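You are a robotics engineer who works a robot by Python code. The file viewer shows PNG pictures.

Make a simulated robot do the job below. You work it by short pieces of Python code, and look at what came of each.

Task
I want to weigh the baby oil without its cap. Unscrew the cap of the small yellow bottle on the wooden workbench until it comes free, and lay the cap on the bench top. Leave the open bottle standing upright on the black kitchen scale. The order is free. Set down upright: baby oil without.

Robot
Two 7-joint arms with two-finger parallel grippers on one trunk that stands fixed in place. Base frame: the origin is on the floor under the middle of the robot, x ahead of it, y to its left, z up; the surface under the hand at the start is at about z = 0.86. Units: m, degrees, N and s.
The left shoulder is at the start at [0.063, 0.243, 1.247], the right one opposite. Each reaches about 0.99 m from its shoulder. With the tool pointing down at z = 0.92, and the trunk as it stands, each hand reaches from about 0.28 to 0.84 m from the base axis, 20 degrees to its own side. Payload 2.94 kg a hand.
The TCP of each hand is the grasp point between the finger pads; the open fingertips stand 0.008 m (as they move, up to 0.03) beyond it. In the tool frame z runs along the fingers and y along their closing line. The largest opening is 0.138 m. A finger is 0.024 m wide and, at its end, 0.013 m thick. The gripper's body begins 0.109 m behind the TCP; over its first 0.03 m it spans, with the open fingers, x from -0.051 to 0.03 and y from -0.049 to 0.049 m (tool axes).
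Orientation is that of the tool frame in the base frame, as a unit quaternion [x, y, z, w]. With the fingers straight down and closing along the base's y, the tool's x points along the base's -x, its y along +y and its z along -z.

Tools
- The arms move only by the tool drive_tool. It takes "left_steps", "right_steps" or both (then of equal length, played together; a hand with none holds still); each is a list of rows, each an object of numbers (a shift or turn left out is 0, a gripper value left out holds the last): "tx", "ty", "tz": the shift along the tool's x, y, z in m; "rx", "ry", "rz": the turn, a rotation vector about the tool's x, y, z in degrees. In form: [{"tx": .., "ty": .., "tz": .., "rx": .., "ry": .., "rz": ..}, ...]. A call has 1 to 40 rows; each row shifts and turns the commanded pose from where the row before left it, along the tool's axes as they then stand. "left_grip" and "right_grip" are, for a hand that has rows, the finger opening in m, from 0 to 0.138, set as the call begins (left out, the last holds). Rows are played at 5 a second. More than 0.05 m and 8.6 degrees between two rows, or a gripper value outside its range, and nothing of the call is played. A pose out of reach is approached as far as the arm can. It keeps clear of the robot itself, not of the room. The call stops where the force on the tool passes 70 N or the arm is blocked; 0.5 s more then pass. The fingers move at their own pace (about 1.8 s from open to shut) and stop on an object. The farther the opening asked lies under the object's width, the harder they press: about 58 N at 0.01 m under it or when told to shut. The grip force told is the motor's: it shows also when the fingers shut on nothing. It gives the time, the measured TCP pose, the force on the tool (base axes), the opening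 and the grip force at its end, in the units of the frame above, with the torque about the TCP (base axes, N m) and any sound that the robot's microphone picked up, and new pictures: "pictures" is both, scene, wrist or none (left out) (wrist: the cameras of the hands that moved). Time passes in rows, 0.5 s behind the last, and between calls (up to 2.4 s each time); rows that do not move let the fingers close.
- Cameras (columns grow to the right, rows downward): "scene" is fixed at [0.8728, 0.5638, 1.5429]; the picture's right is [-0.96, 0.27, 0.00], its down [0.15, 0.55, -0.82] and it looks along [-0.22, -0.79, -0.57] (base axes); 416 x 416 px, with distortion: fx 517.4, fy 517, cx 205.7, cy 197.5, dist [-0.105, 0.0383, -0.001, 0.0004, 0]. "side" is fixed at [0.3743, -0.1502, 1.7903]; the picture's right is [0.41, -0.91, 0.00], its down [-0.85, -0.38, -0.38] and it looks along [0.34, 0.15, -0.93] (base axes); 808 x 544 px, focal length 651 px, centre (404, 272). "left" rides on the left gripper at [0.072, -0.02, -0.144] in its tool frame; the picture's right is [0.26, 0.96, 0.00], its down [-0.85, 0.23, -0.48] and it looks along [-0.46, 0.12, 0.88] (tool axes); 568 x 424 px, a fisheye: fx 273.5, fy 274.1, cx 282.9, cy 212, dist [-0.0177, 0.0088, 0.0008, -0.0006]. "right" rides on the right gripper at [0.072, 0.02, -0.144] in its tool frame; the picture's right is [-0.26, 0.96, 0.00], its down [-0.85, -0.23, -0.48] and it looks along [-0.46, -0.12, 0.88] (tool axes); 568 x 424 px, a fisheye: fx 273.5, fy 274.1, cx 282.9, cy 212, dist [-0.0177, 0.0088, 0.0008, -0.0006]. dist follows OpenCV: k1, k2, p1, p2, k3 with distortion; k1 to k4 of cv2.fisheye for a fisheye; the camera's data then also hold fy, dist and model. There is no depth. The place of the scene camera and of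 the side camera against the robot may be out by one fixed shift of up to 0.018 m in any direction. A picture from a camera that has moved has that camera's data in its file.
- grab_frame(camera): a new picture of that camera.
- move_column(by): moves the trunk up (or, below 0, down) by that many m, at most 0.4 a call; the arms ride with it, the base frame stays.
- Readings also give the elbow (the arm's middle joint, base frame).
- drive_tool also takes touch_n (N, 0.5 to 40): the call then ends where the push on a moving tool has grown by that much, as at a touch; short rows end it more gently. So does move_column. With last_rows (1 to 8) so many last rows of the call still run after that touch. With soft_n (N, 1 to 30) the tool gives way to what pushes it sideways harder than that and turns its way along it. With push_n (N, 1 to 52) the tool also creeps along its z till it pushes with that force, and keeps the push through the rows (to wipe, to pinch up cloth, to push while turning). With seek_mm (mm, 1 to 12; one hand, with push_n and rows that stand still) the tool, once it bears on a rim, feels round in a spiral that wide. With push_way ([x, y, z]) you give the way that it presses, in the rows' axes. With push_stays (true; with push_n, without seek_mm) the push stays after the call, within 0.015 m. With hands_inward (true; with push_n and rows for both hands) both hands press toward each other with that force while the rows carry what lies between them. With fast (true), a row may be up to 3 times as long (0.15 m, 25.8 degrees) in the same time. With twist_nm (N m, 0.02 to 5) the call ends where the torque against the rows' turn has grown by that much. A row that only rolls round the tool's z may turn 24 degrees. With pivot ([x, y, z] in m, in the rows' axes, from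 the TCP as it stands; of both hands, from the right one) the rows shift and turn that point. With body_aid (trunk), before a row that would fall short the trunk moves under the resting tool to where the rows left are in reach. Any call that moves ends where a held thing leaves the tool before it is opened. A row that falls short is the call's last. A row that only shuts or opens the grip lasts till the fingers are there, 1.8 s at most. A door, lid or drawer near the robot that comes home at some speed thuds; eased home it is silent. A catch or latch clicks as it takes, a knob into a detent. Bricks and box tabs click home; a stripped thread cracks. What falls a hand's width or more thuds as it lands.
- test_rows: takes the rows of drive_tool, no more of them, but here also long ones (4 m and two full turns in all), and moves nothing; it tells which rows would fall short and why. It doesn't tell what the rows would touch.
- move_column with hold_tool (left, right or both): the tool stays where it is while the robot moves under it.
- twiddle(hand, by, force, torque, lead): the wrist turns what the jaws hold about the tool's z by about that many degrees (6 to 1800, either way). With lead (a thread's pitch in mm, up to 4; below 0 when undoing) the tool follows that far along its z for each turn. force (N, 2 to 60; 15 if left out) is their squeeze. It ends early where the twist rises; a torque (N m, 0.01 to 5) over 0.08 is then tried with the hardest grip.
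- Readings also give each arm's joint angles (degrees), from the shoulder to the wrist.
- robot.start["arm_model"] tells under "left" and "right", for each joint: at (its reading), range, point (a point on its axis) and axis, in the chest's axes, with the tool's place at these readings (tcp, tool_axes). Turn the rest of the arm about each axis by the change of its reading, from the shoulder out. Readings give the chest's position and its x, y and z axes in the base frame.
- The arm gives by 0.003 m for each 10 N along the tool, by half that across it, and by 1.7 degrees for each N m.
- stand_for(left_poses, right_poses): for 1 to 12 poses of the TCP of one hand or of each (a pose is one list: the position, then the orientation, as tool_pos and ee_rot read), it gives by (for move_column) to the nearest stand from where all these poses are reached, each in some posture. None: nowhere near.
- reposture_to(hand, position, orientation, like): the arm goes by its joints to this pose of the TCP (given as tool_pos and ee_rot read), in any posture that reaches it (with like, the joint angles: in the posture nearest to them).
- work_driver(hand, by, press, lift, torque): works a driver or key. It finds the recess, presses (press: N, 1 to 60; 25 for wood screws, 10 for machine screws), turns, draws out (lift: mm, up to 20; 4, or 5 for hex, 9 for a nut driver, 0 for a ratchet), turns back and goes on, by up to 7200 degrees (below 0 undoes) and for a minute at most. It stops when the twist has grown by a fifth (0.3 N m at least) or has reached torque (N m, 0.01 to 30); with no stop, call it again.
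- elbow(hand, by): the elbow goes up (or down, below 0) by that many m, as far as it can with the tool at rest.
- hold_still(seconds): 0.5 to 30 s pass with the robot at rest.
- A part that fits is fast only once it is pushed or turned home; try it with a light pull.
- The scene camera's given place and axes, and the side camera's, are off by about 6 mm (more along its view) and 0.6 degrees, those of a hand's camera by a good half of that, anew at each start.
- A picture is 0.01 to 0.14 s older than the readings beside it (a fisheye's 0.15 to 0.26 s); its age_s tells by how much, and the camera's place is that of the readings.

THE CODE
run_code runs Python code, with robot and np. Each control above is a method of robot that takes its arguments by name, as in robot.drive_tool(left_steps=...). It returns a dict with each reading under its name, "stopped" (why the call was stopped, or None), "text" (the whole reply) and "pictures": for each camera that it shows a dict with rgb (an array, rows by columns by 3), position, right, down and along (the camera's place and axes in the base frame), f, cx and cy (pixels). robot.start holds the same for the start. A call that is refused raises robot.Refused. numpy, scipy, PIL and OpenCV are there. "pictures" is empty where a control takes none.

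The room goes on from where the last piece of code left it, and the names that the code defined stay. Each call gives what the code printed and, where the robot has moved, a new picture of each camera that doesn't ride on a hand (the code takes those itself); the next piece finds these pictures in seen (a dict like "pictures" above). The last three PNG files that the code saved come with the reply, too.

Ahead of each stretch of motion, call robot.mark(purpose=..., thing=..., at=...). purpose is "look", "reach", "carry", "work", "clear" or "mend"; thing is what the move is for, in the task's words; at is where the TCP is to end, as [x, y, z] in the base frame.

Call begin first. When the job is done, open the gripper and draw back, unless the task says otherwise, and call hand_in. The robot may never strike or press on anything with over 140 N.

Request:
begin()

```text
The code runs in /workdir/runs/start0.
time: 0.0
left_tool_pos: [0.6184, 0.2126, 1.1978]
left_ee_rot: [0.0, 1.0, 0.0, -0.001]
left_force: [-0.4, -0.2, -0.6]
left_wrist_torque: [0.01, 0.0, 0.0]
left_gripper_width: 0.1381
left_grasp_force: 0.1
left_joint angles: [88.7, 54.1, -47.7, 92.7, 98.6, -115.2, 60.5]
left_elbow: [0.3806, 0.4361, 1.3088]
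right_tool_pos: [0.5851, -0.2618, 1.2481]
right_ee_rot: [0.0, 1.0, 0.001, 0.001]
right_force: [0.4, -0.2, -0.3]
right_wrist_torque: [0.0, -0.01, -0.01]
right_gripper_width: 0.138
right_grasp_force: 0.1
right_joint angles: [100.5, 64.5, -65.4, 72.5, -77.8, 111.6, -146.6]
right_elbow: [0.3394, -0.4691, 1.3715]
trunk travel left (down, up): [-0.4, 0.334]
chest position: [0.0202, 0.0001, 1.2301]
chest axes: [[0.9984, -0.0002, -0.0566], [0.0002, 1.0, 0.0], [0.0566, -0.0001, 0.9984]]
at 0 s; pictures: scene, side
```

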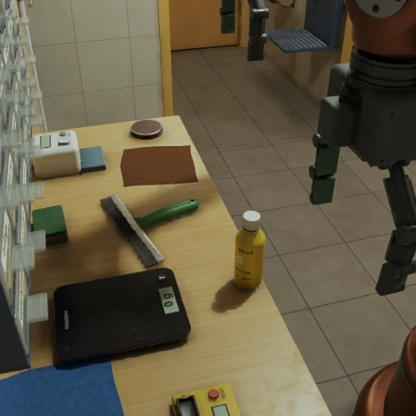

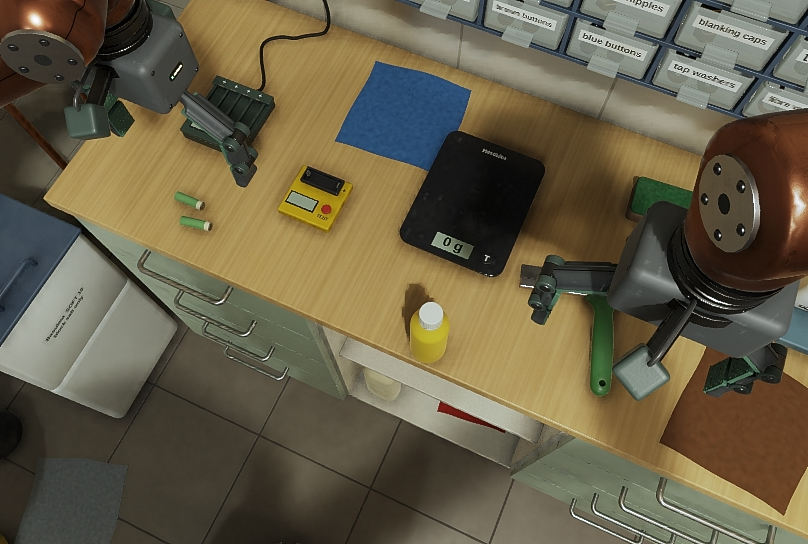

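```python
import cv2
from PIL import Image
print(robot.start.keys())
print(robot.start["arm_model"])
P={}
for c in ["scene","side","left","right"]:
    r=robot.grab_frame(camera=c)
    p=r["pictures"][c]; P[c]=p
    print(c,{k:v for k,v in p.items() if k!="rgb"})
Image.fromarray(P["left"]["rgb"]).resize((1136,848),Image.LANCZOS).save("l.png")
Image.fromarray(P["right"]["rgb"]).resize((1136,848),Image.LANCZOS).save("r.png")
Image.fromarray(P["scene"]["rgb"]).resize((1248,1248),Image.LANCZOS).save("s.png")
```

```text
dict_keys(['stopped', 'text', 'time', 'left_tool_pos', 'left_ee_rot', 'left_force', 'left_wrist_torque', 'left_gripper_width', 'left_grasp_force', 'left_joint angles', 'left_elbow', 'right_tool_pos', 'right_ee_rot', 'right_force', 'right_wrist_torque', 'right_gripper_width', 'right_grasp_force', 'right_joint angles', 'right_elbow', 'trunk travel left (down, up)', 'chest position', 'chest axes', 'pictures', 'arm_model'])
{'left': {'at': [88.68, 54.06, -47.72, 92.68, 98.57, -115.17, 60.54], 'range': [[-66.0, 170.0], [-23.0, 147.0], [-147.0, 147.0], [2.0, 144.0], [-164.0, 164.0], [-115.0, 115.0], [-172.0, 172.0]], 'point': [[0.0195, 0.175, 0.0001], [0.0414, 0.2426, 0.0205], [0.1312, 0.3076, 0.0385], [0.3553, 0.4352, 0.0949], [0.4279, 0.3653, 0.1504], [0.5838, 0.2125, 0.2594], [0.5869, 0.2125, 0.2045]], 'axis': [[0.0001, -0.9554, -0.2955], [0.0228, -0.2954, 0.9551], [-0.7997, -0.5787, -0.1599], [0.3868, -0.2928, -0.8744], [-0.4213, 0.7874, -0.4501], [-0.8688, -0.4928, -0.0489], [-0.0564, 0.0003, 0.9984]], 'slides': [False, False, False, False, False, False, False], 'tcp': [0.5983, 0.2124, 0.0028], 'tool_axes': [[-0.9984, -0.001, -0.0564], [-0.001, 1.0, -0.0004], [0.0564, -0.0003, -0.9984]]}, 'right': {'at': [100.51, 64.51, -65.38, 72.52, -77.8, 111.58, -146.58],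 'range': [[-66.0, 170.0], [-23.0, 147.0], [-147.0, 147.0], [2.0, 144.0], [-164.0, 164.0], [-115.0, 115.0], [-172.0, 172.0]], 'point': [[0.0195, -0.1749, 0.0001], [0.041, -0.2412, 0.0248], [0.1159, -0.316, 0.0625], [0.3089, -0.4668, 0.1608], [0.407, -0.4375, 0.2134], [0.5483, -0.2626, 0.3081], [0.5514, -0.2626, 0.2532]], 'axis': [[-0.0001, -0.9553, 0.2956], [0.1827, -0.2906, -0.9392], [0.6664, -0.6658, 0.3356], [-0.4672, -0.0221, 0.8839], [0.7544, 0.5115, 0.4115], [-0.5495, 0.835, -0.0305], [0.0566, 0.0008, -0.9984]], 'slides': [False, False, False, False, False, False, False], 'tcp': [0.5628, -0.2624, 0.0515], 'tool_axes': [[-0.9984, 0.0006, -0.0566], [0.0005, 1.0, 0.0008], [0.0566, 0.0008, -0.9984]]}}
scene {'position': array([0.8728, 0.5638, 1.5429]), 'right': array([-0.9641,  0.2654,  0.    ]), 'down': array([ 0.1514,  0.5501, -0.8212]), 'along': array([-0.218 , -0.7918, -0.5706]), 'f': 517.4, 'cx': 205.7, 'cy': 197.5, 'fy': 517.0, 'dist': array([-0.105 ,  0.0383, -0.001 ,  0.0004,  0.    ]), 'model': 'radial', 'age_s': 0.045}
side {'position': array([ 0.3743, -0.1502,  1.7903]), 'right': array([ 0.4074, -0.9133,  0.    ]), 'down': array([-0.8459, -0.3774, -0.3769]), 'along': array([ 0.3442,  0.1535, -0.9263]), 'f': 651.2, 'cx': 404.0, 'cy': 272.0, 'age_s': 0.035}
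left {'position': array([0.5457, 0.1931, 1.3431]), 'right': array([-0.262 ,  0.965 ,  0.0011]), 'down': array([0.8488, 0.23  , 0.476 ]), 'along': array([ 0.4591,  0.1256, -0.8795]), 'f': 273.5, 'cx': 282.9, 'cy': 212.0, 'fy': 274.1, 'dist': array([-0.0177,  0.0088,  0.0008, -0.0006]), 'model': 'fisheye', 'age_s': 0.17}
right {'position': array([ 0.512 , -0.2439,  1.3946]), 'right': array([0.2633, 0.9647, 0.    ]), 'down': array([ 0.8487, -0.2317,  0.4754]), 'along': array([ 0.4586, -0.1252, -0.8798]), 'f': 273.5, 'cx': 282.9, 'cy': 212.0, 'fy': 274.1, 'dist': array([-0.0177,  0.0088,  0.0008, -0.0006]), 'model': 'fisheye', 'age_s': 0.201}
at 0 s; pictures: l.png, r.png, s.png
```

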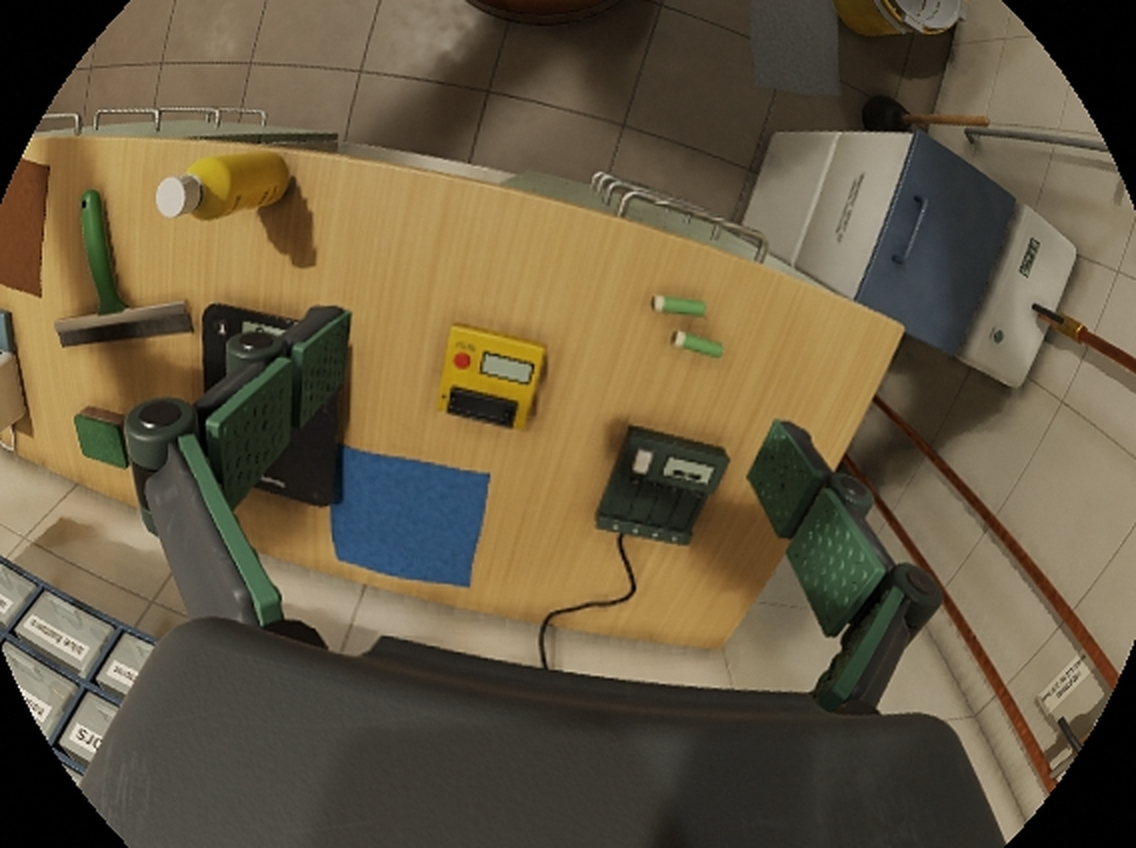

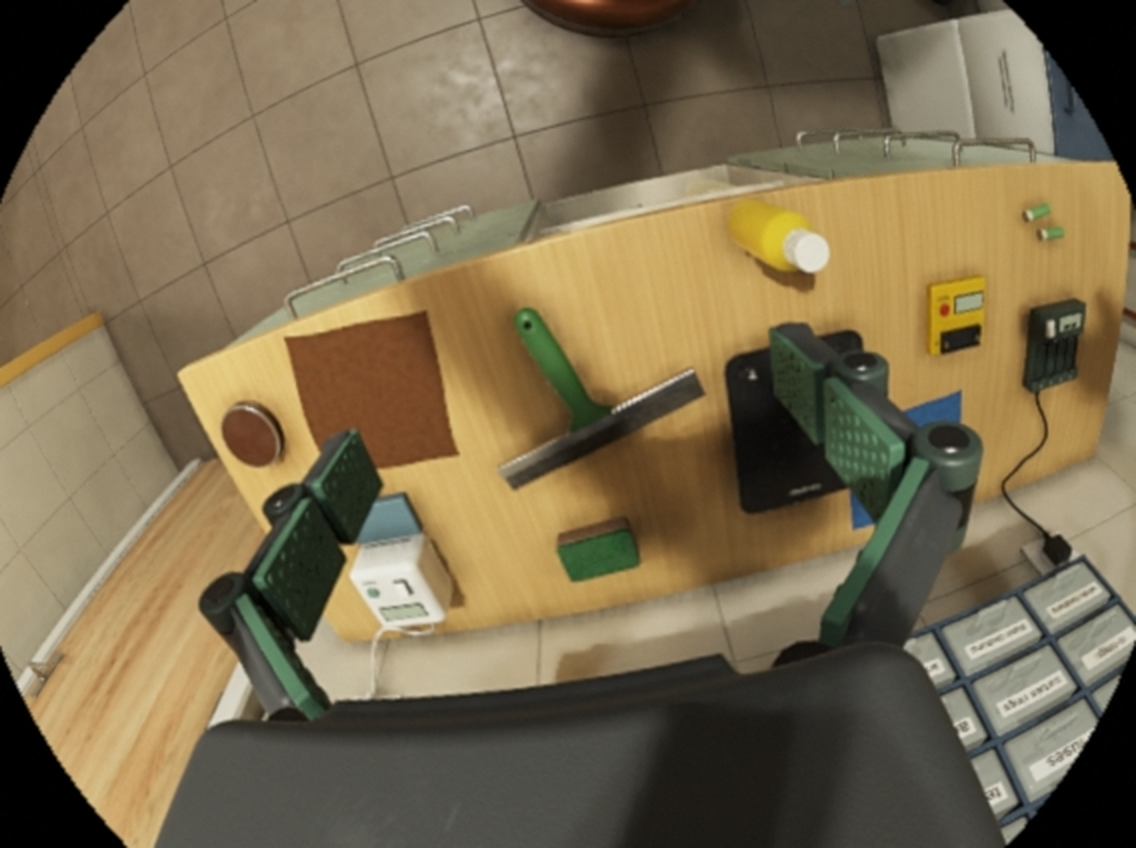

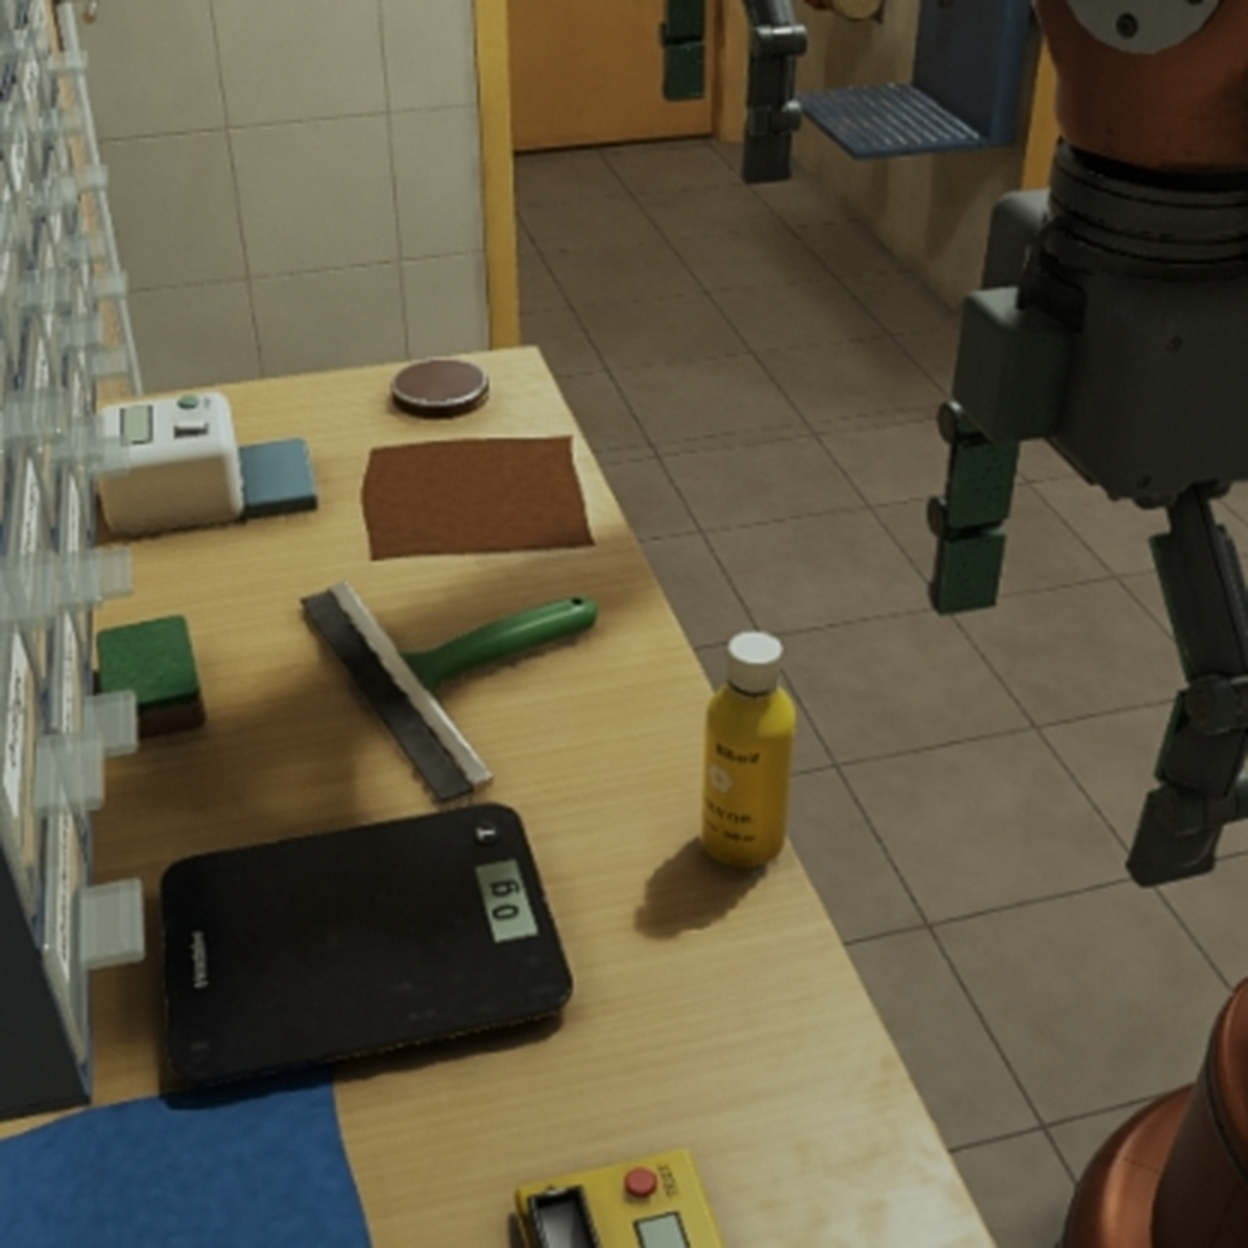

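```python
from scipy.spatial.transform import Rotation as R
def ray(p,u,v):
    K=np.array([[p['f'],0,p['cx']],[0,p.get('fy',p['f']),p['cy']],[0,0,1.]])
    pt=np.array([[[u,v]]],float)
    m=p.get('model')
    if m=='fisheye': x,y=cv2.fisheye.undistortPoints(pt,K,np.array(p['dist']))[0,0]
    elif m=='radial': x,y=cv2.undistortPoints(pt,K,np.array(p['dist']))[0,0]
    else: x,y=(u-p['cx'])/p['f'],(v-p['cy'])/p['f']
    d=x*np.array(p['right'])+y*np.array(p['down'])+np.array(p['along'])
    return np.array(p['position']),d/np.linalg.norm(d)
def proj(p,X):
    X=np.atleast_2d(np.array(X,float))-np.array(p['position'])
    c=np.stack([X@p['right'],X@p['down'],X@p['along']],1)
    K=np.array([[p['f'],0,p['cx']],[0,p.get('fy',p['f']),p['cy']],[0,0,1.]])
    m=p.get('model')
    if m=='fisheye': o=cv2.fisheye.projectPoints(c[None],np.zeros(3),np.zeros(3),K,np.array(p['dist']))[0][0]
    else: o=cv2.projectPoints(c,np.zeros(3),np.zeros(3),K,np.array(p.get('dist',np.zeros(5))))[0][:,0]
    return o
def onz(p,u,v,z):
    o,d=ray(p,u,v); return o+d*(z-o[2])/d[2]
def tri(obs):
    A=np.zeros((3,3));b=np.zeros(3);rs=[]
    for p,u,v in obs:
        o,d=ray(p,u,v);M=np.eye(3)-np.outer(d,d);A+=M;b+=M@o;rs.append((o,M))
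    X=np.linalg.solve(A,b)
    return X,[np.round(M@(X-o),4) for o,M in rs]
def crop(p,u0,v0,u1,v1,s,name=None,step=10):
    im=Image.fromarray(p['rgb'][v0:v1,u0:u1]).resize(((u1-u0)*s,(v1-v0)*s),Image.BICUBIC)
    a=np.array(im)
    for u in range((u0//step+1)*step,u1,step):
        x=int((u-u0+0.5)*s); cv2.line(a,(x,0),(x,8),(255,0,0),1); cv2.putText(a,str(u),(x-12,20),0,0.35,(255,0,255),1)
    for v in range((v0//step+1)*step,v1,step):
        y=int((v-v0+0.5)*s); cv2.line(a,(0,y),(8,y),(255,0,0),1); cv2.putText(a,str(v),(10,y+4),0,0.35,(255,0,255),1)
    if name: Image.fromarray(a).save(name)
    return a
a=crop(P['scene'],205,200,295,300,7); b=crop(P['side'],385,280,475,380,7)
Image.fromarray(np.hstack([a,b])).save('a.png')
a=crop(P['left'],65,50,165,140,7); b=crop(P['right'],340,70,440,160,7)
Image.fromarray(np.hstack([a,b])).save('b.png')
crop(P['side'],380,110,580,300,5,'c.png')
```

```text
at 0 s; pictures: a.png, b.png, c.png
```

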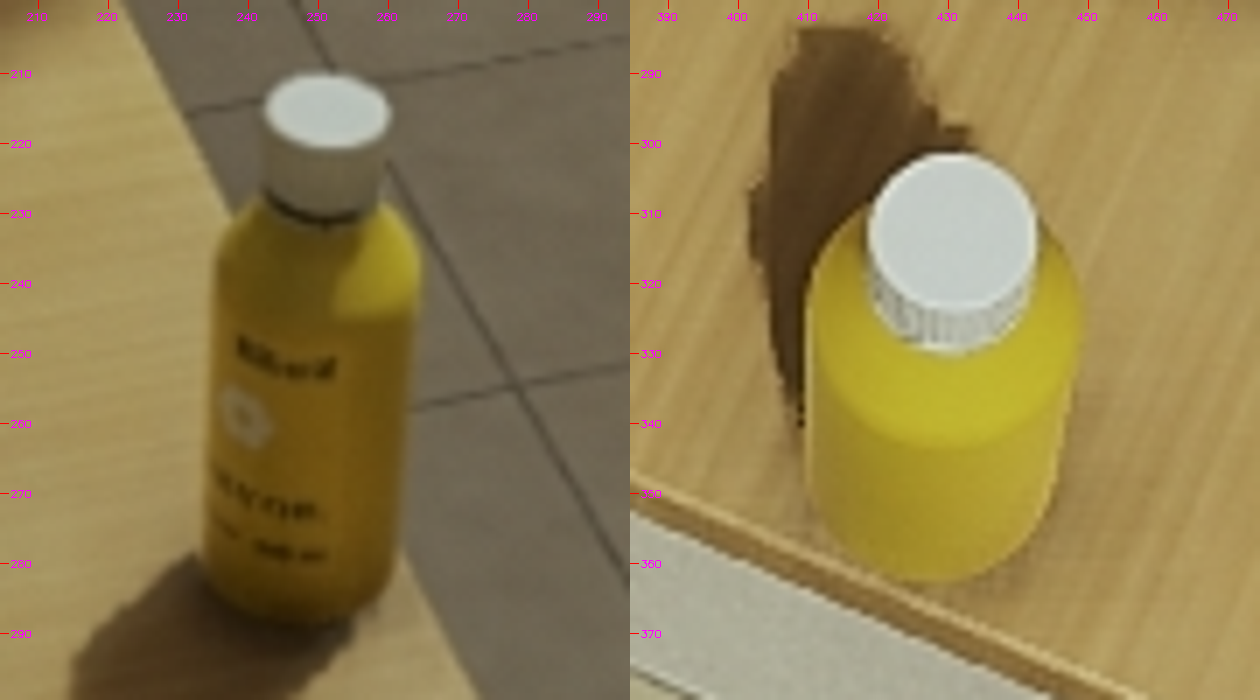

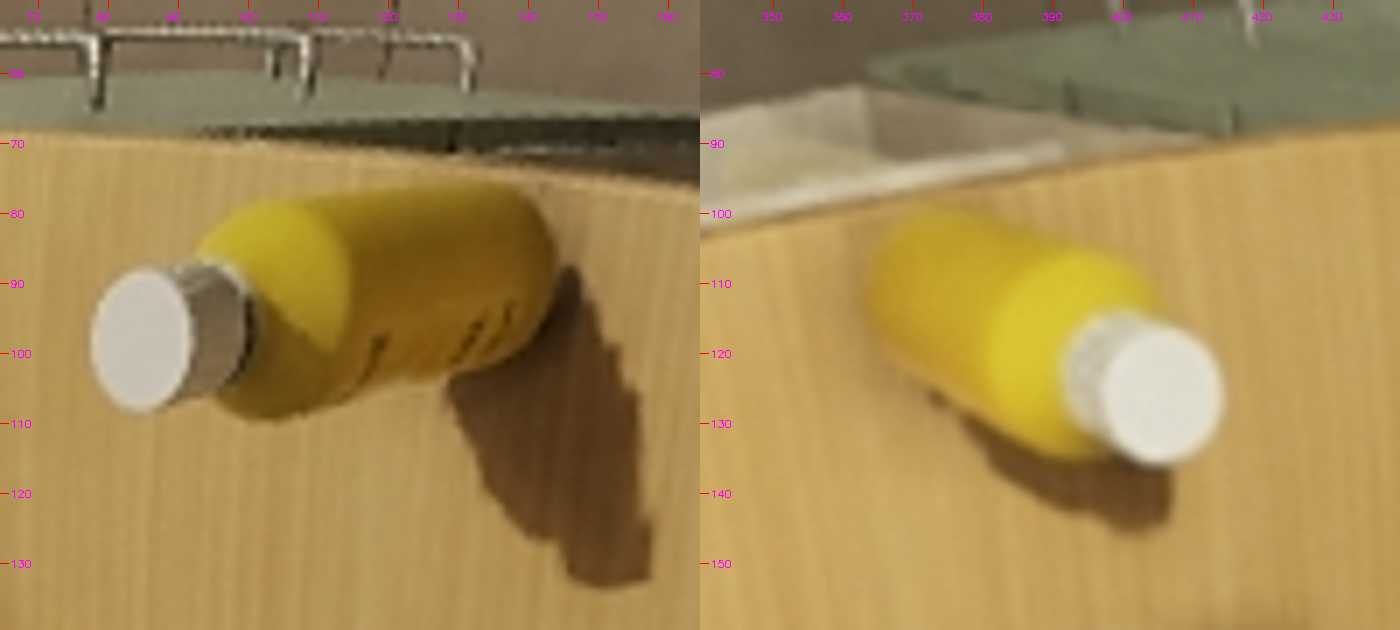

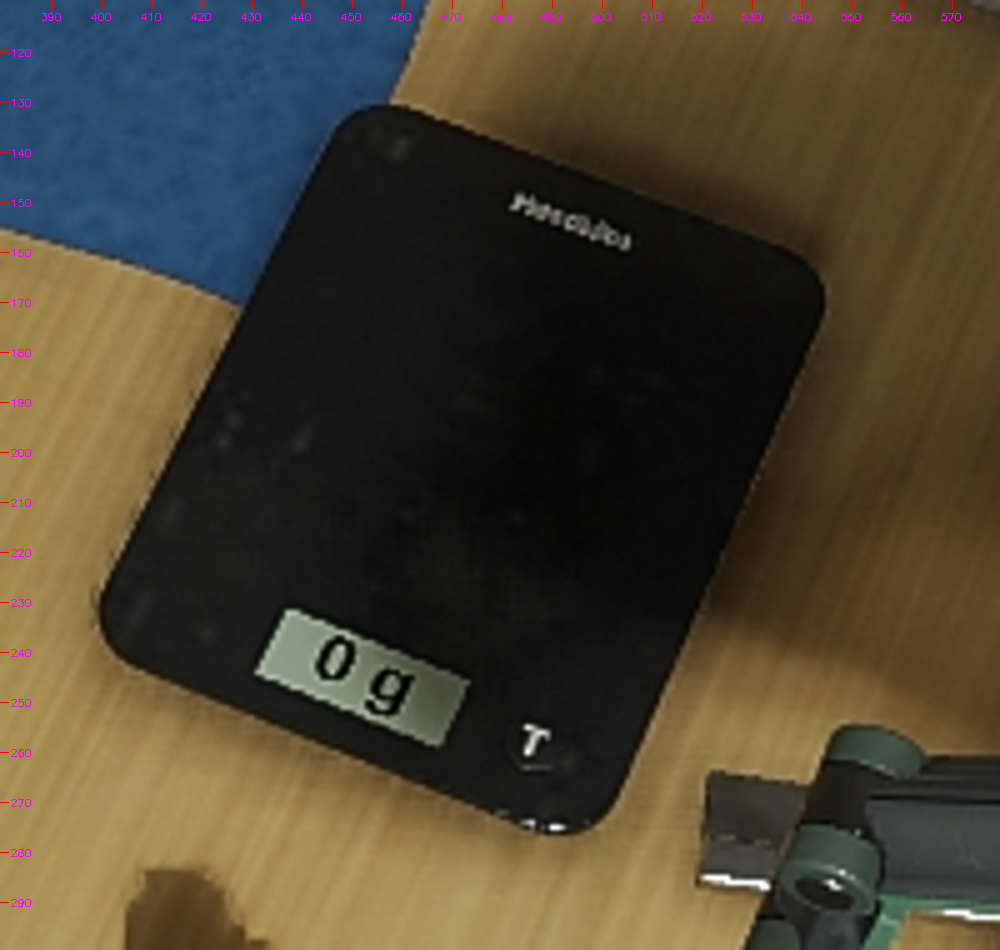

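```python
S,D,L,Rr=P['scene'],P['side'],P['left'],P['right']
cap=[(S,251.3,215.3),(D,430.6,312.6),(L,84.8,98.0),(Rr,405.6,126.0)]
print('all',tri(cap)); print('fixed',tri(cap[:2])); print('wrist',tri(cap[2:]))
X=tri(cap)[0]
print('cap dia',24.0/651.2*((X-D['position'])@D['along']), 17.8/517*((X-S['position'])@S['along']))
# T key
T=[(S,161.5,277),(D,486.5,257.5),(L,111,163.5),(Rr,376,186.8)]
print('T',tri(T)); print(tri(T[:2])); print(tri(T[2:]))
red=[(S,213,394),(D,326.5,209.5),(L,231,180),(Rr,472,154.7)]
print('red',tri(red)); print(tri(red[:2])); print(tri(red[2:]))
hole=[(S,192.5,200),(D,602,385),(L,44,102),(Rr,263.5,162)]
print('hole',tri(hole)); print(tri(hole[:2]))
cl=[(S,197.5,181.3),(D,660,441),(L,24,83),(Rr,213.5,155.7)]
print('cloth corner',tri(cl)); print(tri(cl[:2])); print(tri(cl[2:]))
for z in (0.86,0.88):
    print(z,[np.round(onz(D,u,v,z),3) for u,v in [(450,127),(549,161),(498,281),(395,237)]])
print('bench edge',onz(D,45,197,.86),onz(D,400,354,.86),onz(D,800,535,.86))
print('foot',onz(D,427.5,346,.86),onz(S,247,280,.86),onz(L,133,88,.86),onz(Rr,376,111,.86))
```

```text
all (array([ 0.61755584, -0.07967484,  1.02104391]), [array([ 0.0018,  0.0033, -0.005 ]), array([-0.0056, -0.0043, -0.0022]), array([ 0.0034, -0.0048,  0.0047]), array([0.0004, 0.0058, 0.0026])])
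fixed (array([ 0.6194568 , -0.07584147,  1.03224457]), [array([ 0.0007, -0.0004,  0.0002]), array([-0.0007,  0.0004, -0.0002])])
wrist (array([ 0.6177831 , -0.08155632,  1.00886053]), [array([ 0.0019, -0.0001,  0.0005]), array([-0.0019,  0.0001, -0.0005])])
cap dia 0.029746296871502837 0.029709738625280504
T (array([ 0.7705158 , -0.10837885,  0.8932382 ]), [array([ 0.0014,  0.0035, -0.0039]), array([-0.0074, -0.0032, -0.0035]), array([ 0.0037, -0.0049,  0.005 ]), array([0.0023, 0.0046, 0.0024])])
(array([ 0.77201545, -0.10477577,  0.90549553]), [array([ 0.0017, -0.0009,  0.0007]), array([-0.0017,  0.0009, -0.0007])])
(array([ 0.77282624, -0.1099692 ,  0.8788435 ]), [array([ 0.0012, -0.    ,  0.0006]), array([-0.0012,  0.    , -0.0006])])
red (array([0.74787681, 0.14571622, 0.89039324]), [array([ 0.0019,  0.0033, -0.0025]), array([-0.0058, -0.0045, -0.0039]), array([ 0.0036, -0.0046,  0.002 ]), array([0.0002, 0.0058, 0.0045])])
(array([0.74890912, 0.14796246, 0.90275536]), [array([ 0.0011, -0.0007,  0.0002]), array([-0.0011,  0.0007, -0.0002])])
(array([0.75197433, 0.14885038, 0.87372707]), [array([ 0.0011, -0.    ,  0.0005]), array([-0.0011,  0.    , -0.0005])])
hole (array([ 0.65975649, -0.32035367,  0.8939818 ]), [array([ 0.0021,  0.0047, -0.0072]), array([-0.0044,  0.001 , -0.0016]), array([ 0.0008, -0.0077,  0.0088]), array([0.0015, 0.0021, 0.0001])])
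(array([ 0.65991502, -0.31884793,  0.90628237]), [array([ 0.0007, -0.0004,  0.0003]), array([-0.0007,  0.0004, -0.0003])])
cloth corner (array([ 0.62271168, -0.41800902,  0.87788831]), [array([ 0.0012,  0.0031, -0.0051]), array([-0.0048,  0.002 , -0.0019]), array([ 0.0025, -0.0049,  0.0067]), array([ 0.0011, -0.0002,  0.0003])])
(array([ 0.62409261, -0.41703022,  0.88682327]), [array([ 0.0013, -0.0007,  0.0006]), array([-0.0013,  0.0007, -0.0006])])
(array([ 0.62277497, -0.42199353,  0.86460502]), [array([ 0.0015, -0.0001,  0.0003]), array([-0.0015,  0.0001, -0.0003])])
0.86 [array([0.994, 0.041, 0.86 ]), array([ 0.999, -0.135,  0.86 ]), array([ 0.765, -0.134,  0.86 ]), array([0.769, 0.041, 0.86 ])]
0.88 [array([0.981, 0.037, 0.88 ]), array([ 0.986, -0.135,  0.88 ]), array([ 0.757, -0.134,  0.88 ]), array([0.76 , 0.037, 0.88 ])]
bench edge [0.60298217 0.5878713  0.86      ] [ 0.59898433 -0.04359301  0.86      ] [ 0.59021025 -0.62832854  0.86      ]
foot [ 0.62654841 -0.07565619  0.86      ] [ 0.6092556  -0.09992677  0.86      ] [ 0.61546025 -0.08082198  0.86      ] [ 0.6184736  -0.07972415  0.86      ]
at 0 s; pictures: none, as the robot has not moved
```

```python
from scipy.optimize import least_squares
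cams=[S,D,L,Rr]
def adj(p,dt,dr):
    q=dict(p); Q=R.from_rotvec(dr)
    q['position']=p['position']+dt
    for k in('right','down','along'): q[k]=Q.apply(p[k])
    return q
def idx(p): return [i for i,c in enumerate(cams) if c is p][0]
pts=[cap,T,red,cl,[(D,44,198),(L,452,163)],[(S,179,115),(Rr,89,186)]]
X0=np.array([tri(o)[0] for o in pts])
def unpack(x):
    sh=x[:3]; cs=[adj(c,x[3+6*i:6+6*i]+(sh if i<2 else 0),x[6+6*i:9+6*i]) for i,c in enumerate(cams)]
    return cs,x[27:].reshape(-1,3)
def res(x):
    cs,Xs=unpack(x); r=list(x[:3]/0.009)
    for i in range(4):
        k=1 if i<2 else .55
        r+=list(x[3+6*i:6+6*i]/(0.004*k))+list(x[6+6*i:9+6*i]/(np.radians(.35)*k))
    for o,X in zip(pts,Xs):
        for p,u,v in o: r+=list((proj(cs[idx(p)],X)[0]-[u,v])/0.6)
    r+=[(Xs[4,2]-Xs[5,2])/0.001,(Xs[3,2]-Xs[4,2]-0.001)/0.002,(Xs[4,2]-0.86)/0.004]
    return np.array(r)
s=least_squares(res,np.r_[np.zeros(27),X0.ravel()],x_scale=0.01)
cs,Xs=unpack(s.x); print(np.round(Xs,4)); print(np.round(s.x[:3],4)); print(np.round(s.x[3:27].reshape(4,6),4), s.cost)
S2,D2,L2,R2=cs; calib=s.x.copy()
def overlay(p,c,prof,box,sc):
    a=crop(p,*box,sc,step=20); t=np.linspace(0,2*np.pi,60)
    for r,z in prof:
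        uv=proj(p,np.c_[c[0]+r*np.cos(t),c[1]+r*np.sin(t),z+0*t])
        cv2.polylines(a,[((uv-[box[0],box[1]]+.5)*sc).astype(np.int32)],True,(255,0,0),1)
    return a
c=Xs[0]; zt=Xs[4,2]
prof=[(.015,c[2]),(.015,c[2]-.019),(.025,c[2]-.042),(.025,zt+.004)]
Image.fromarray(np.hstack([overlay(S2,c,prof,(205,200,295,300),7),overlay(D2,c,prof,(385,280,475,380),7)])).save('a.png')
Image.fromarray(np.hstack([overlay(L2,c,prof,(65,50,165,140),7),overlay(R2,c,prof,(340,70,440,160),7)])).save('b.png')
zs=Xs[1,2]
print([np.round(onz(D2,u,v,zs),3) for u,v in [(450,127),(549,161),(498,281),(395,237)]])
crop(D,400,0,808,200,3,'c.png',step=20)
```

```text
[[ 0.6176 -0.0792  1.0104]
 [ 0.7719 -0.1081  0.8816]
 [ 0.7487  0.1476  0.8799]
 [ 0.623  -0.423   0.8621]
 [ 0.592   0.5738  0.861 ]
 [ 0.5854 -0.7795  0.8611]]
[-0.0009 -0.0017 -0.0124]
[[ 0.001   0.0028 -0.0002  0.0042 -0.0032  0.0004]
 [-0.0012 -0.0031 -0.0022  0.0022  0.0034  0.    ]
 [ 0.0017 -0.0011 -0.0017 -0.0002 -0.0005  0.0002]
 [-0.0017  0.0012  0.0021  0.0002  0.001   0.001 ]] 6.530069661894593
[array([0.964, 0.03 , 0.882]), array([ 0.969, -0.138,  0.882]), array([ 0.744, -0.137,  0.882]), array([0.748, 0.031, 0.882])]
at 0 s; pictures: a.png, b.png, c.png
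```

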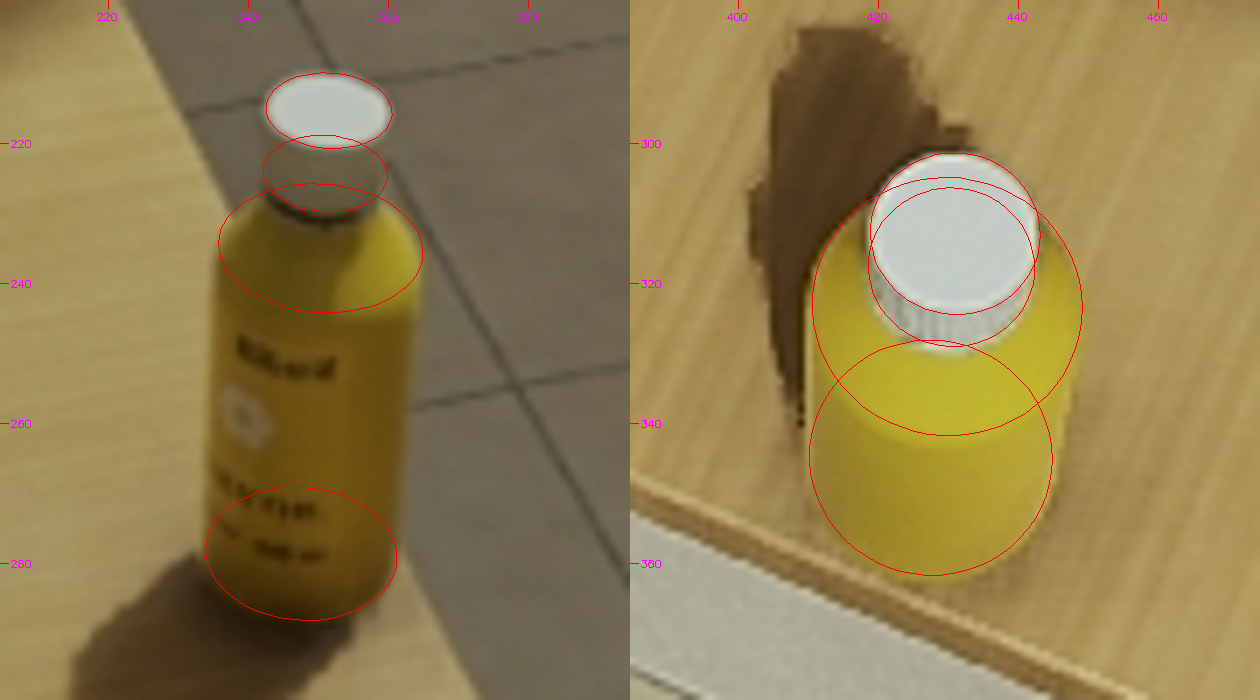

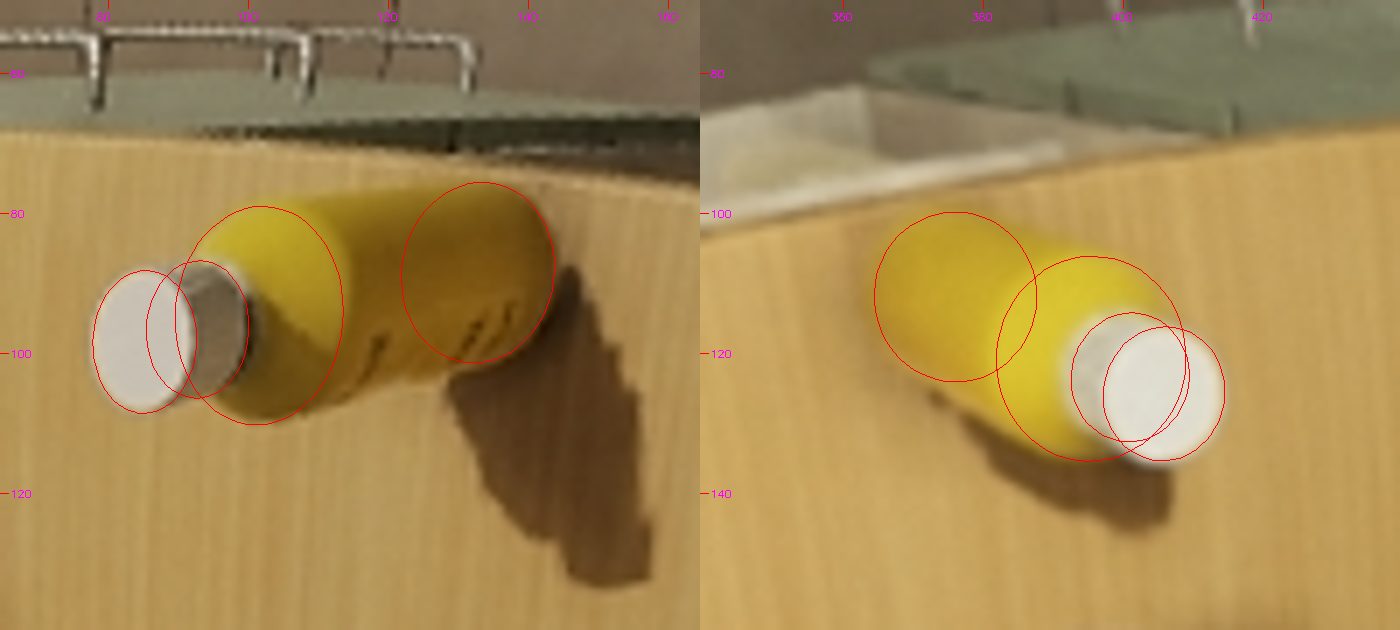

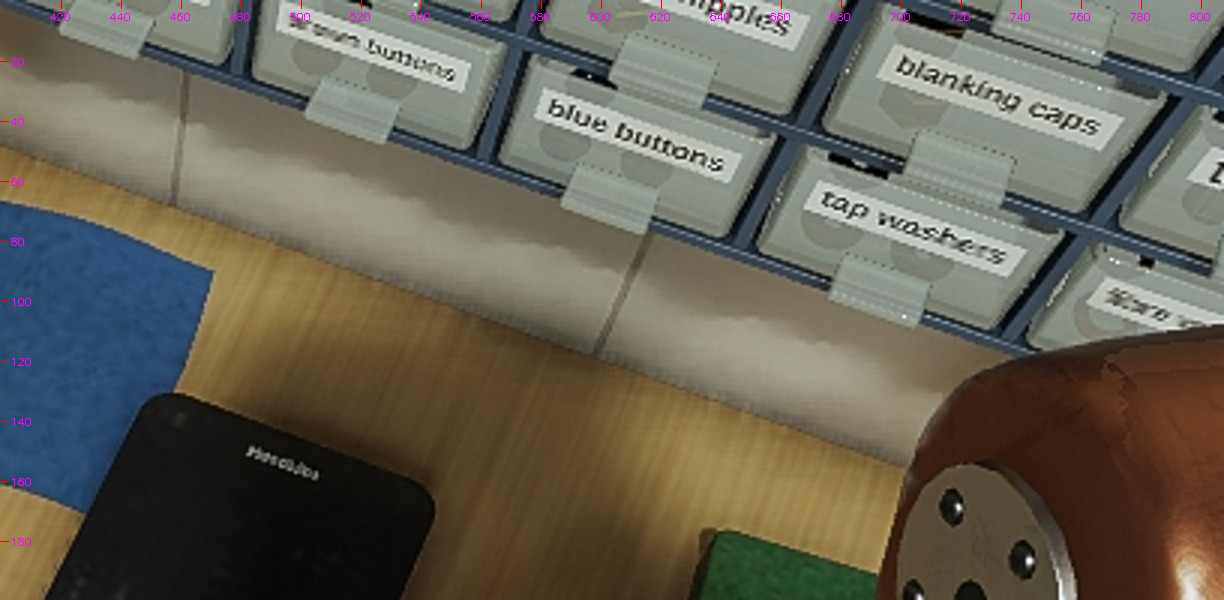

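```python
# cabinet lower front edge
o,d1=ray(D2,480,27);_,d2=ray(D2,740,118);n=np.cross(d1,d2)
o2,d=ray(S2,30,367);print('cabinet corner',o2+d*((o-o2)@n)/(d@n))
AM=robot.start['arm_model']
CH=[np.array(robot.start['chest position']),np.array(robot.start['chest axes']).T]
def fk(h,q,ch=None):
    ch=ch or CH
    m=AM[h];Rm=np.eye(3);t=np.zeros(3);ps=[]
    for i in range(7):
        p=np.array(m['point'][i]);a=np.array(m['axis'][i]);a=a/np.linalg.norm(a)
        ps.append(Rm@p+t)
        Q=R.from_rotvec(a*np.radians(q[i]-m['at'][i])).as_matrix()
        t=t+Rm@(p-Q@p);Rm=Rm@Q
    return ch[0]+ch[1]@(Rm@m['tcp']+t),ch[1]@Rm@np.array(m['tool_axes']).T,[ch[0]+ch[1]@p for p in ps]
def ik(h,pos,Rt,q0,ch=None,w=2e-5):
    rg=np.array(AM[h]['range']);q0=np.clip(q0,rg[:,0]+1.01,rg[:,1]-1.01)
    def f(q):
        p,M,_=fk(h,q,ch);return np.r_[p-pos,0.3*(R.from_matrix(M)*Rt.inv()).as_rotvec(),w*(q-q0)]
    s=least_squares(f,q0,bounds=(rg[:,0]+1,rg[:,1]-1));return s.x,np.linalg.norm(s.fun[:6])
def side_R(yaw,pitch):
    y,p=np.radians([yaw,pitch]);z=np.array([np.cos(y)*np.cos(p),np.sin(y)*np.cos(p),-np.sin(p)])
    x=np.array([np.cos(y)*np.sin(p),np.sin(y)*np.sin(p),np.cos(p)])
    return R.from_matrix(np.c_[x,np.cross(z,x),z])
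def down_R(yaw): return R.from_euler('z',yaw,degrees=True)*R.from_quat([0,1,0,0])
flip=R.from_euler('z',180,degrees=True)
for h,sg in(('left',-1),('right',1)):
  for up in (1,0):
    for yaw in (30,50,70):
        Rt=side_R(sg*yaw,20); Rt=Rt if up else Rt*flip
        best=None
        for d7 in(-150,0,150):
            q0=np.array(AM[h]['at']);q0[6]=d7
            q,e=ik(h,np.array([.6176,-.0792,.93]),Rt,q0)
            k=e*1e5+np.abs(q-q0)[:6].sum()
            if best is None or k<best[0]: best=(k,q,e)
        _,q,e=best
        print(h,up,yaw,np.round(q),round(e,4),np.round(fk(h,q)[2][3],2))
```

```text
cabinet corner [0.95313617 0.23872172 1.13228994]
left 1 30 [  87.   34. -120.  108.  -18.  -62.  -50.] 0.0 [0.43 0.33 1.22]
left 1 50 [  28.   22.  -44.  111.   20.  -40. -166.] 0.0 [0.23 0.35 0.91]
left 1 70 [ 32.  24. -34. 105.  65. -46. 155.] 0.0 [0.26 0.36 0.94]
left 0 30 [  77.   36. -108.  108.  -19.  -60.  117.] 0.0 [0.41 0.36 1.16]
left 0 50 [ 24.  15. -37. 111.  23. -45.   3.] 0.0 [0.2  0.31 0.89]
left 0 70 [ 35.  28. -40. 106.  66. -40. -22.] 0.0 [0.27 0.38 0.96]
right 1 30 [  30.   49.  -38.  117. -163.   39.   42.] 0.0001 [ 0.23 -0.5   1.02]
right 1 50 [ 35.  56. -49. 100. -92.  13. -29.] 0.0 [ 0.24 -0.52  1.06]
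right 1 70 [ 28.  40. -27.  85. -72.  49. -70.] 0.0 [ 0.23 -0.46  0.97]
right 0 30 [  30.   49.  -38.  117. -163.   39. -138.] 0.0 [ 0.23 -0.5   1.02]
right 0 50 [  53.   64.  -71.  102. -116.    1. -171.] 0.0 [ 0.28 -0.53  1.15]
right 0 70 [ 29.  41. -30.  85. -69.  47. 109.] 0.0 [ 0.23 -0.47  0.98]
at 0 s; pictures: none, as the robot has not moved
```

```python
from scipy.spatial.transform import Slerp
def rows_from(p0,R0,poses):
    rows=[]
    for p,Q in poses:
        t=R0.inv().apply(np.array(p)-p0);r=(R0.inv()*Q).as_rotvec(degrees=True)
        rows.append(dict(tx=float(t[0]),ty=float(t[1]),tz=float(t[2]),rx=float(r[0]),ry=float(r[1]),rz=float(r[2])))
        p0,R0=np.array(p),Q
    return rows
def ease(n,a=0.25):
    t=(np.arange(n)+.5)/n;v=np.minimum(1,np.minimum(t,1-t)/a);return np.cumsum(v)/v.sum()
def bez(cp,s):
    cp=[np.array(c,float) for c in cp]
    while len(cp)>1: cp=[(1-s)*a+s*b for a,b in zip(cp,cp[1:])]
    return cp[0]
def path(cp,R0,R1,n,rv=None):
    rv=(R1*R0.inv()).as_rotvec() if rv is None else np.array(rv)
    return [(bez(cp,s),R.from_rotvec(rv*s)*R0) for s in ease(n)]
def mx(rows): return (round(max(np.linalg.norm([r['tx'],r['ty'],r['tz']]) for r in rows),4),round(max(np.linalg.norm([r['rx'],r['ry'],r['rz']]) for r in rows),2))
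st=robot.start
cur={h:(np.array(st[h+'_tool_pos']),R.from_quat(st[h+'_ee_rot'])) for h in('left','right')}
B=np.array([.6176,-.0792,.925])
for h,sg in(('left',-1),('right',1)):
  for yaw in (35,50,65):
    Rt=side_R(sg*yaw,20); pre=B-0.09*Rt.apply([0,0,1])
    p0,R0=cur[h]
    ps=path([p0,pre],R0,Rt,24)+path([pre,B],Rt,Rt,3)+path([B,B+[0,0,.08],[.86,-.053,1.0],[.86,-.053,.946]],Rt,side_R(sg*30,20),10)
    rows=rows_from(p0,R0,ps)
    print(h,yaw,np.degrees((Rt*R0.inv()).magnitude()),mx(rows))
    print(robot.test_rows(**{h+'_steps':rows})['text'])
    q=np.array(AM[h]['at'])
    for i,(p,Q) in enumerate(ps):
        q,e=ik(h,p,Q,q)
        if i in(11,26,36): print('   ',np.round(q),round(e,4),np.round(fk(h,q)[2][3],2))
```

```text
left 35 151.45946538183006 (np.float64(0.0473), np.float64(8.41))
left hand would fall short: row 25, 26, 27, 28, 29, 30 (row 25: the arm would meet the robot's body; short by 0.024 m and 0.0 degrees; another posture of the arm reaches the last pose; with body_aid the robot looks for a place from which the rows are in reach)
    [ 59.  62. -40. 119.  95. -65. 128.] 0.0 [0.31 0.52 1.18]
    [ 10. -13. -27. 109.   1. -51. 171.] 0.0 [0.11 0.15 0.87]
    [ 47.  -9.  -6.  65.  12. -37. 170.] 0.0 [0.31 0.15 0.98]
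left 50 139.46167144325605 (np.float64(0.0473), np.float64(7.75))
every row is in reach
    [ 63.  60. -41. 110. 105. -71. 116.] 0.0 [0.33 0.51 1.19]
    [ 19.   5. -29. 111.  26. -51. 169.] 0.0 [0.17 0.26 0.88]
    [ 47.  -8.  -7.  65.  12. -37. 171.] 0.0 [0.31 0.15 0.98]
left 65 127.73633437211963 (np.float64(0.0473), np.float64(7.1))
every row is in reach
    [ 67.  56. -42. 100. 111. -79. 107.] 0.0 [0.35 0.48 1.19]
    [ 35.  30. -44. 107.  54. -35. 170.] 0.0 [0.27 0.39 0.96]
    [ 47.  -8.  -7.  65.  12. -37. 171.] 0.0 [0.31 0.15 0.98]
right 35 151.43558611034172 (np.float64(0.0473), np.float64(8.41))
every row is in reach
    [ 65.  80. -58.  98. -55.  59. -92.] 0.0 [ 0.24 -0.57  1.26]
    [ 60.  61. -94. 112. -38. -35. -63.] 0.0 [ 0.3  -0.52  1.15]
    [ 67.  38. -82.  64. -28. -11. -66.] 0.0 [ 0.39 -0.39  1.12]
right 50 139.45741357021424 (np.float64(0.0473), np.float64(7.75))
every row is in reach
    [  67.   76.  -59.   90.  -52.   70. -100.] 0.0 [ 0.27 -0.56  1.25]
    [ 42.  60. -68. 104. -40.  -4. -76.] 0.0 [ 0.25 -0.53  1.09]
    [ 65.  38. -80.  65. -22. -11. -74.] 0.0 [ 0.38 -0.39  1.11]
right 65 127.75328865257141 (np.float64(0.0473), np.float64(7.1))
every row is in reach
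    [  71.   70.  -60.   80.  -52.   80. -106.] 0.0 [ 0.3  -0.53  1.25]
    [ 40.  57. -59.  93. -37.  21. -87.] 0.0 [ 0.25 -0.52  1.07]
    [ 67.  38. -82.  65. -27. -11. -67.] 0.0 [ 0.39 -0.39  1.12]
at 0 s; pictures: scene, side
```

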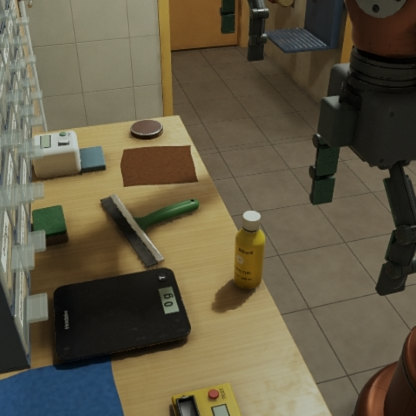

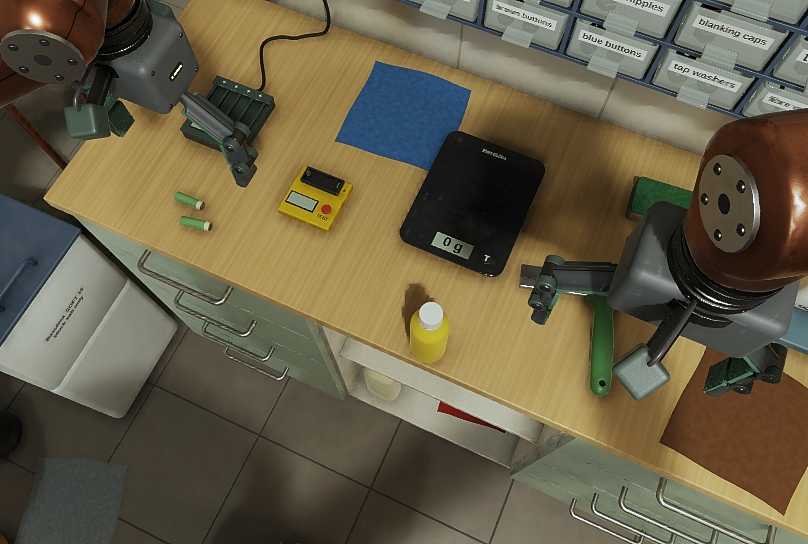

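```python
def tool_plane(p,pose,u,v,y):
    o,d=ray(p,u,v);o=pose[1].inv().apply(o-pose[0]);d=pose[1].inv().apply(d);return np.round(o+d*(y-o[1])/d[1],4)
for u,v in[(777,421),(749,477),(786,538),(823,480),(828,490),(787,551),(831,634),(884,572)]:
    print(tool_plane(L,cur['left'],u/2-.25,v/2-.25,.069))
for u,v in[(351,312),(345,380),(298,425),(293,351)]:
    print(tool_plane(L,cur['left'],u/2-.25,v/2-.25,-.069))
for yaw in(0,-45,-90,-135):
    q=np.array(AM['left']['at'])
    for p,Q in path([cur['left'][0],[.6176,-.0792,1.2],[.6176,-.0792,1.021]],cur['left'][1],down_R(yaw),20): q,e=ik('left',p,Q,q)
    print(yaw,np.round(q),e,np.round(fk('left',q)[2],2)[3:])
print(robot.stand_for(left_poses=[[.6176,-.0792,1.021]+list(down_R(-45).as_quat()),[.66,.03,.892]+list(down_R(0).as_quat())],
  right_poses=[[.6176,-.0792,.93]+list(side_R(55,15).as_quat()),[.86,-.053,.95]+list(side_R(35,15).as_quat())])['text'])
```

```text
[0.0132 0.069  0.0059]
[-0.0099  0.069   0.0063]
[-0.0069  0.069  -0.0303]
[ 0.0152  0.069  -0.0317]
[ 0.0148  0.069  -0.0359]
[-0.0087  0.069  -0.0341]
[-0.0064  0.069  -0.0683]
[ 0.0161  0.069  -0.0699]
[ 0.0159 -0.069   0.0009]
[-0.007  -0.069   0.0019]
[-0.0031 -0.069  -0.0342]
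[ 0.0192 -0.069  -0.0387]
0 [ 89.  20. -64.  79.  85. -98.  76.] 2.7139641036992918e-08 [[ 0.44  0.23  1.23]
 [ 0.5   0.13  1.25]
 [ 0.62 -0.08  1.28]
 [ 0.62 -0.08  1.22]]
-45 [ 89.  20. -63.  79.  85. -98.  30.] 3.760210463237017e-08 [[ 0.44  0.23  1.23]
 [ 0.5   0.13  1.24]
 [ 0.62 -0.08  1.28]
 [ 0.62 -0.08  1.22]]
-90 [ 89.  19. -63.  79.  84. -99. -15.] 6.802701269240372e-08 [[ 0.44  0.23  1.23]
 [ 0.5   0.13  1.24]
 [ 0.62 -0.08  1.28]
 [ 0.62 -0.08  1.22]]
-135 [ 89.  19. -63.  79.  84. -99. -60.] 1.0628958415998477e-07 [[ 0.44  0.23  1.23]
 [ 0.5   0.13  1.24]
 [ 0.62 -0.08  1.28]
 [ 0.62 -0.08  1.22]]
by: -0.2
at 0 s; pictures: scene, side
```

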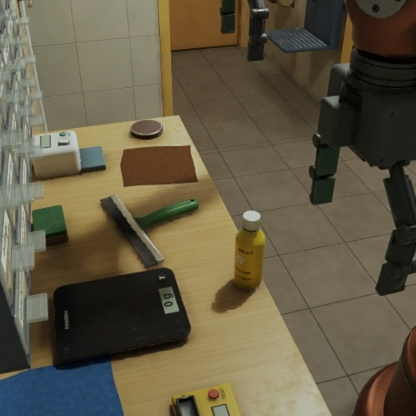

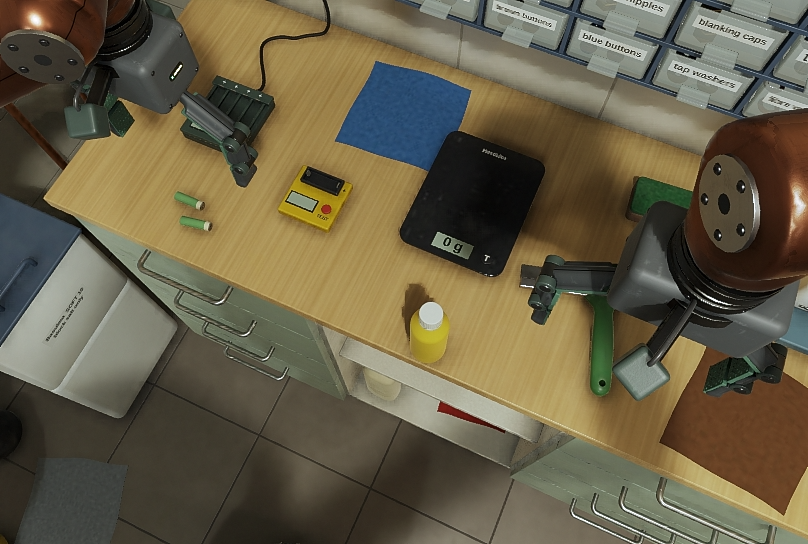

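```python
RG=side_R(55,18); az=RG.apply([0,0,1]); B=np.array([.6176,-.0792,.928])
G=B-0.007*az; pre=G-0.055*az
n=24
pr=path([cur['right'][0],G-0.17*az+[0,0,.01],pre],cur['right'][1],RG,n)
pl=path([cur['left'][0],[.6176,.0,1.17],[.6176,-.0792,1.13],[.6176,-.0792,1.068]],cur['left'][1],down_R(-125),n)
rr=rows_from(*cur['right'],pr); rl=rows_from(*cur['left'],pl); print(mx(rr),mx(rl))
sp=[([0,.05,0],.025),([0,-.05,0],.025),([0,.05,-.06],.03),([0,-.05,-.06],.03),([0,0,-.14],.07),([.072,0,-.15],.045),([0,0,-.25],.075)]
print([round(min(np.linalg.norm(a+A.apply(s1)-b-Bq.apply(s2))-r1-r2 for s1,r1 in sp for s2,r2 in sp),3) for (a,A),(b,Bq) in zip(pr,pl)][::2])
print(robot.test_rows(left_steps=rl,right_steps=rr)['text'])
RS=side_R(35,18); GS=np.array([.858,-.053,.949])-0.007*RS.apply([0,0,1])
pr2=pr+[(G,RG)]*6+[(G+[0,0,.06],RG),(GS+[0,0,.04],RS),(GS,RS),(GS-0.1*RS.apply([0,0,1]),RS)]
c0=np.array([.6176,-.0792,1.021]); cp=np.array([.665,.04,.892])
pl2=pl+[(c0,down_R(-125)),(c0,down_R(-35)),(c0,down_R(55)),(c0+[0,0,.04],down_R(-35)),(cp+[0,0,.15],down_R(-35)),(cp,down_R(-35))]+[(np.array([.62,.2,1.1]),down_R(-35))]*4
print(robot.test_rows(left_steps=rows_from(*cur['left'],pl2),right_steps=rows_from(*cur['right'],pr2))['text'])
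```

```text
(np.float64(0.025), np.float64(7.56)) (np.float64(0.0277), np.float64(6.94))
[np.float64(0.316), np.float64(0.292), np.float64(0.248), np.float64(0.193), np.float64(0.151), np.float64(0.127), np.float64(0.117), np.float64(0.115), np.float64(0.113), np.float64(0.099), np.float64(0.09), np.float64(0.085)]
every row is in reach
every row is in reach
at 0 s; pictures: scene, side
```

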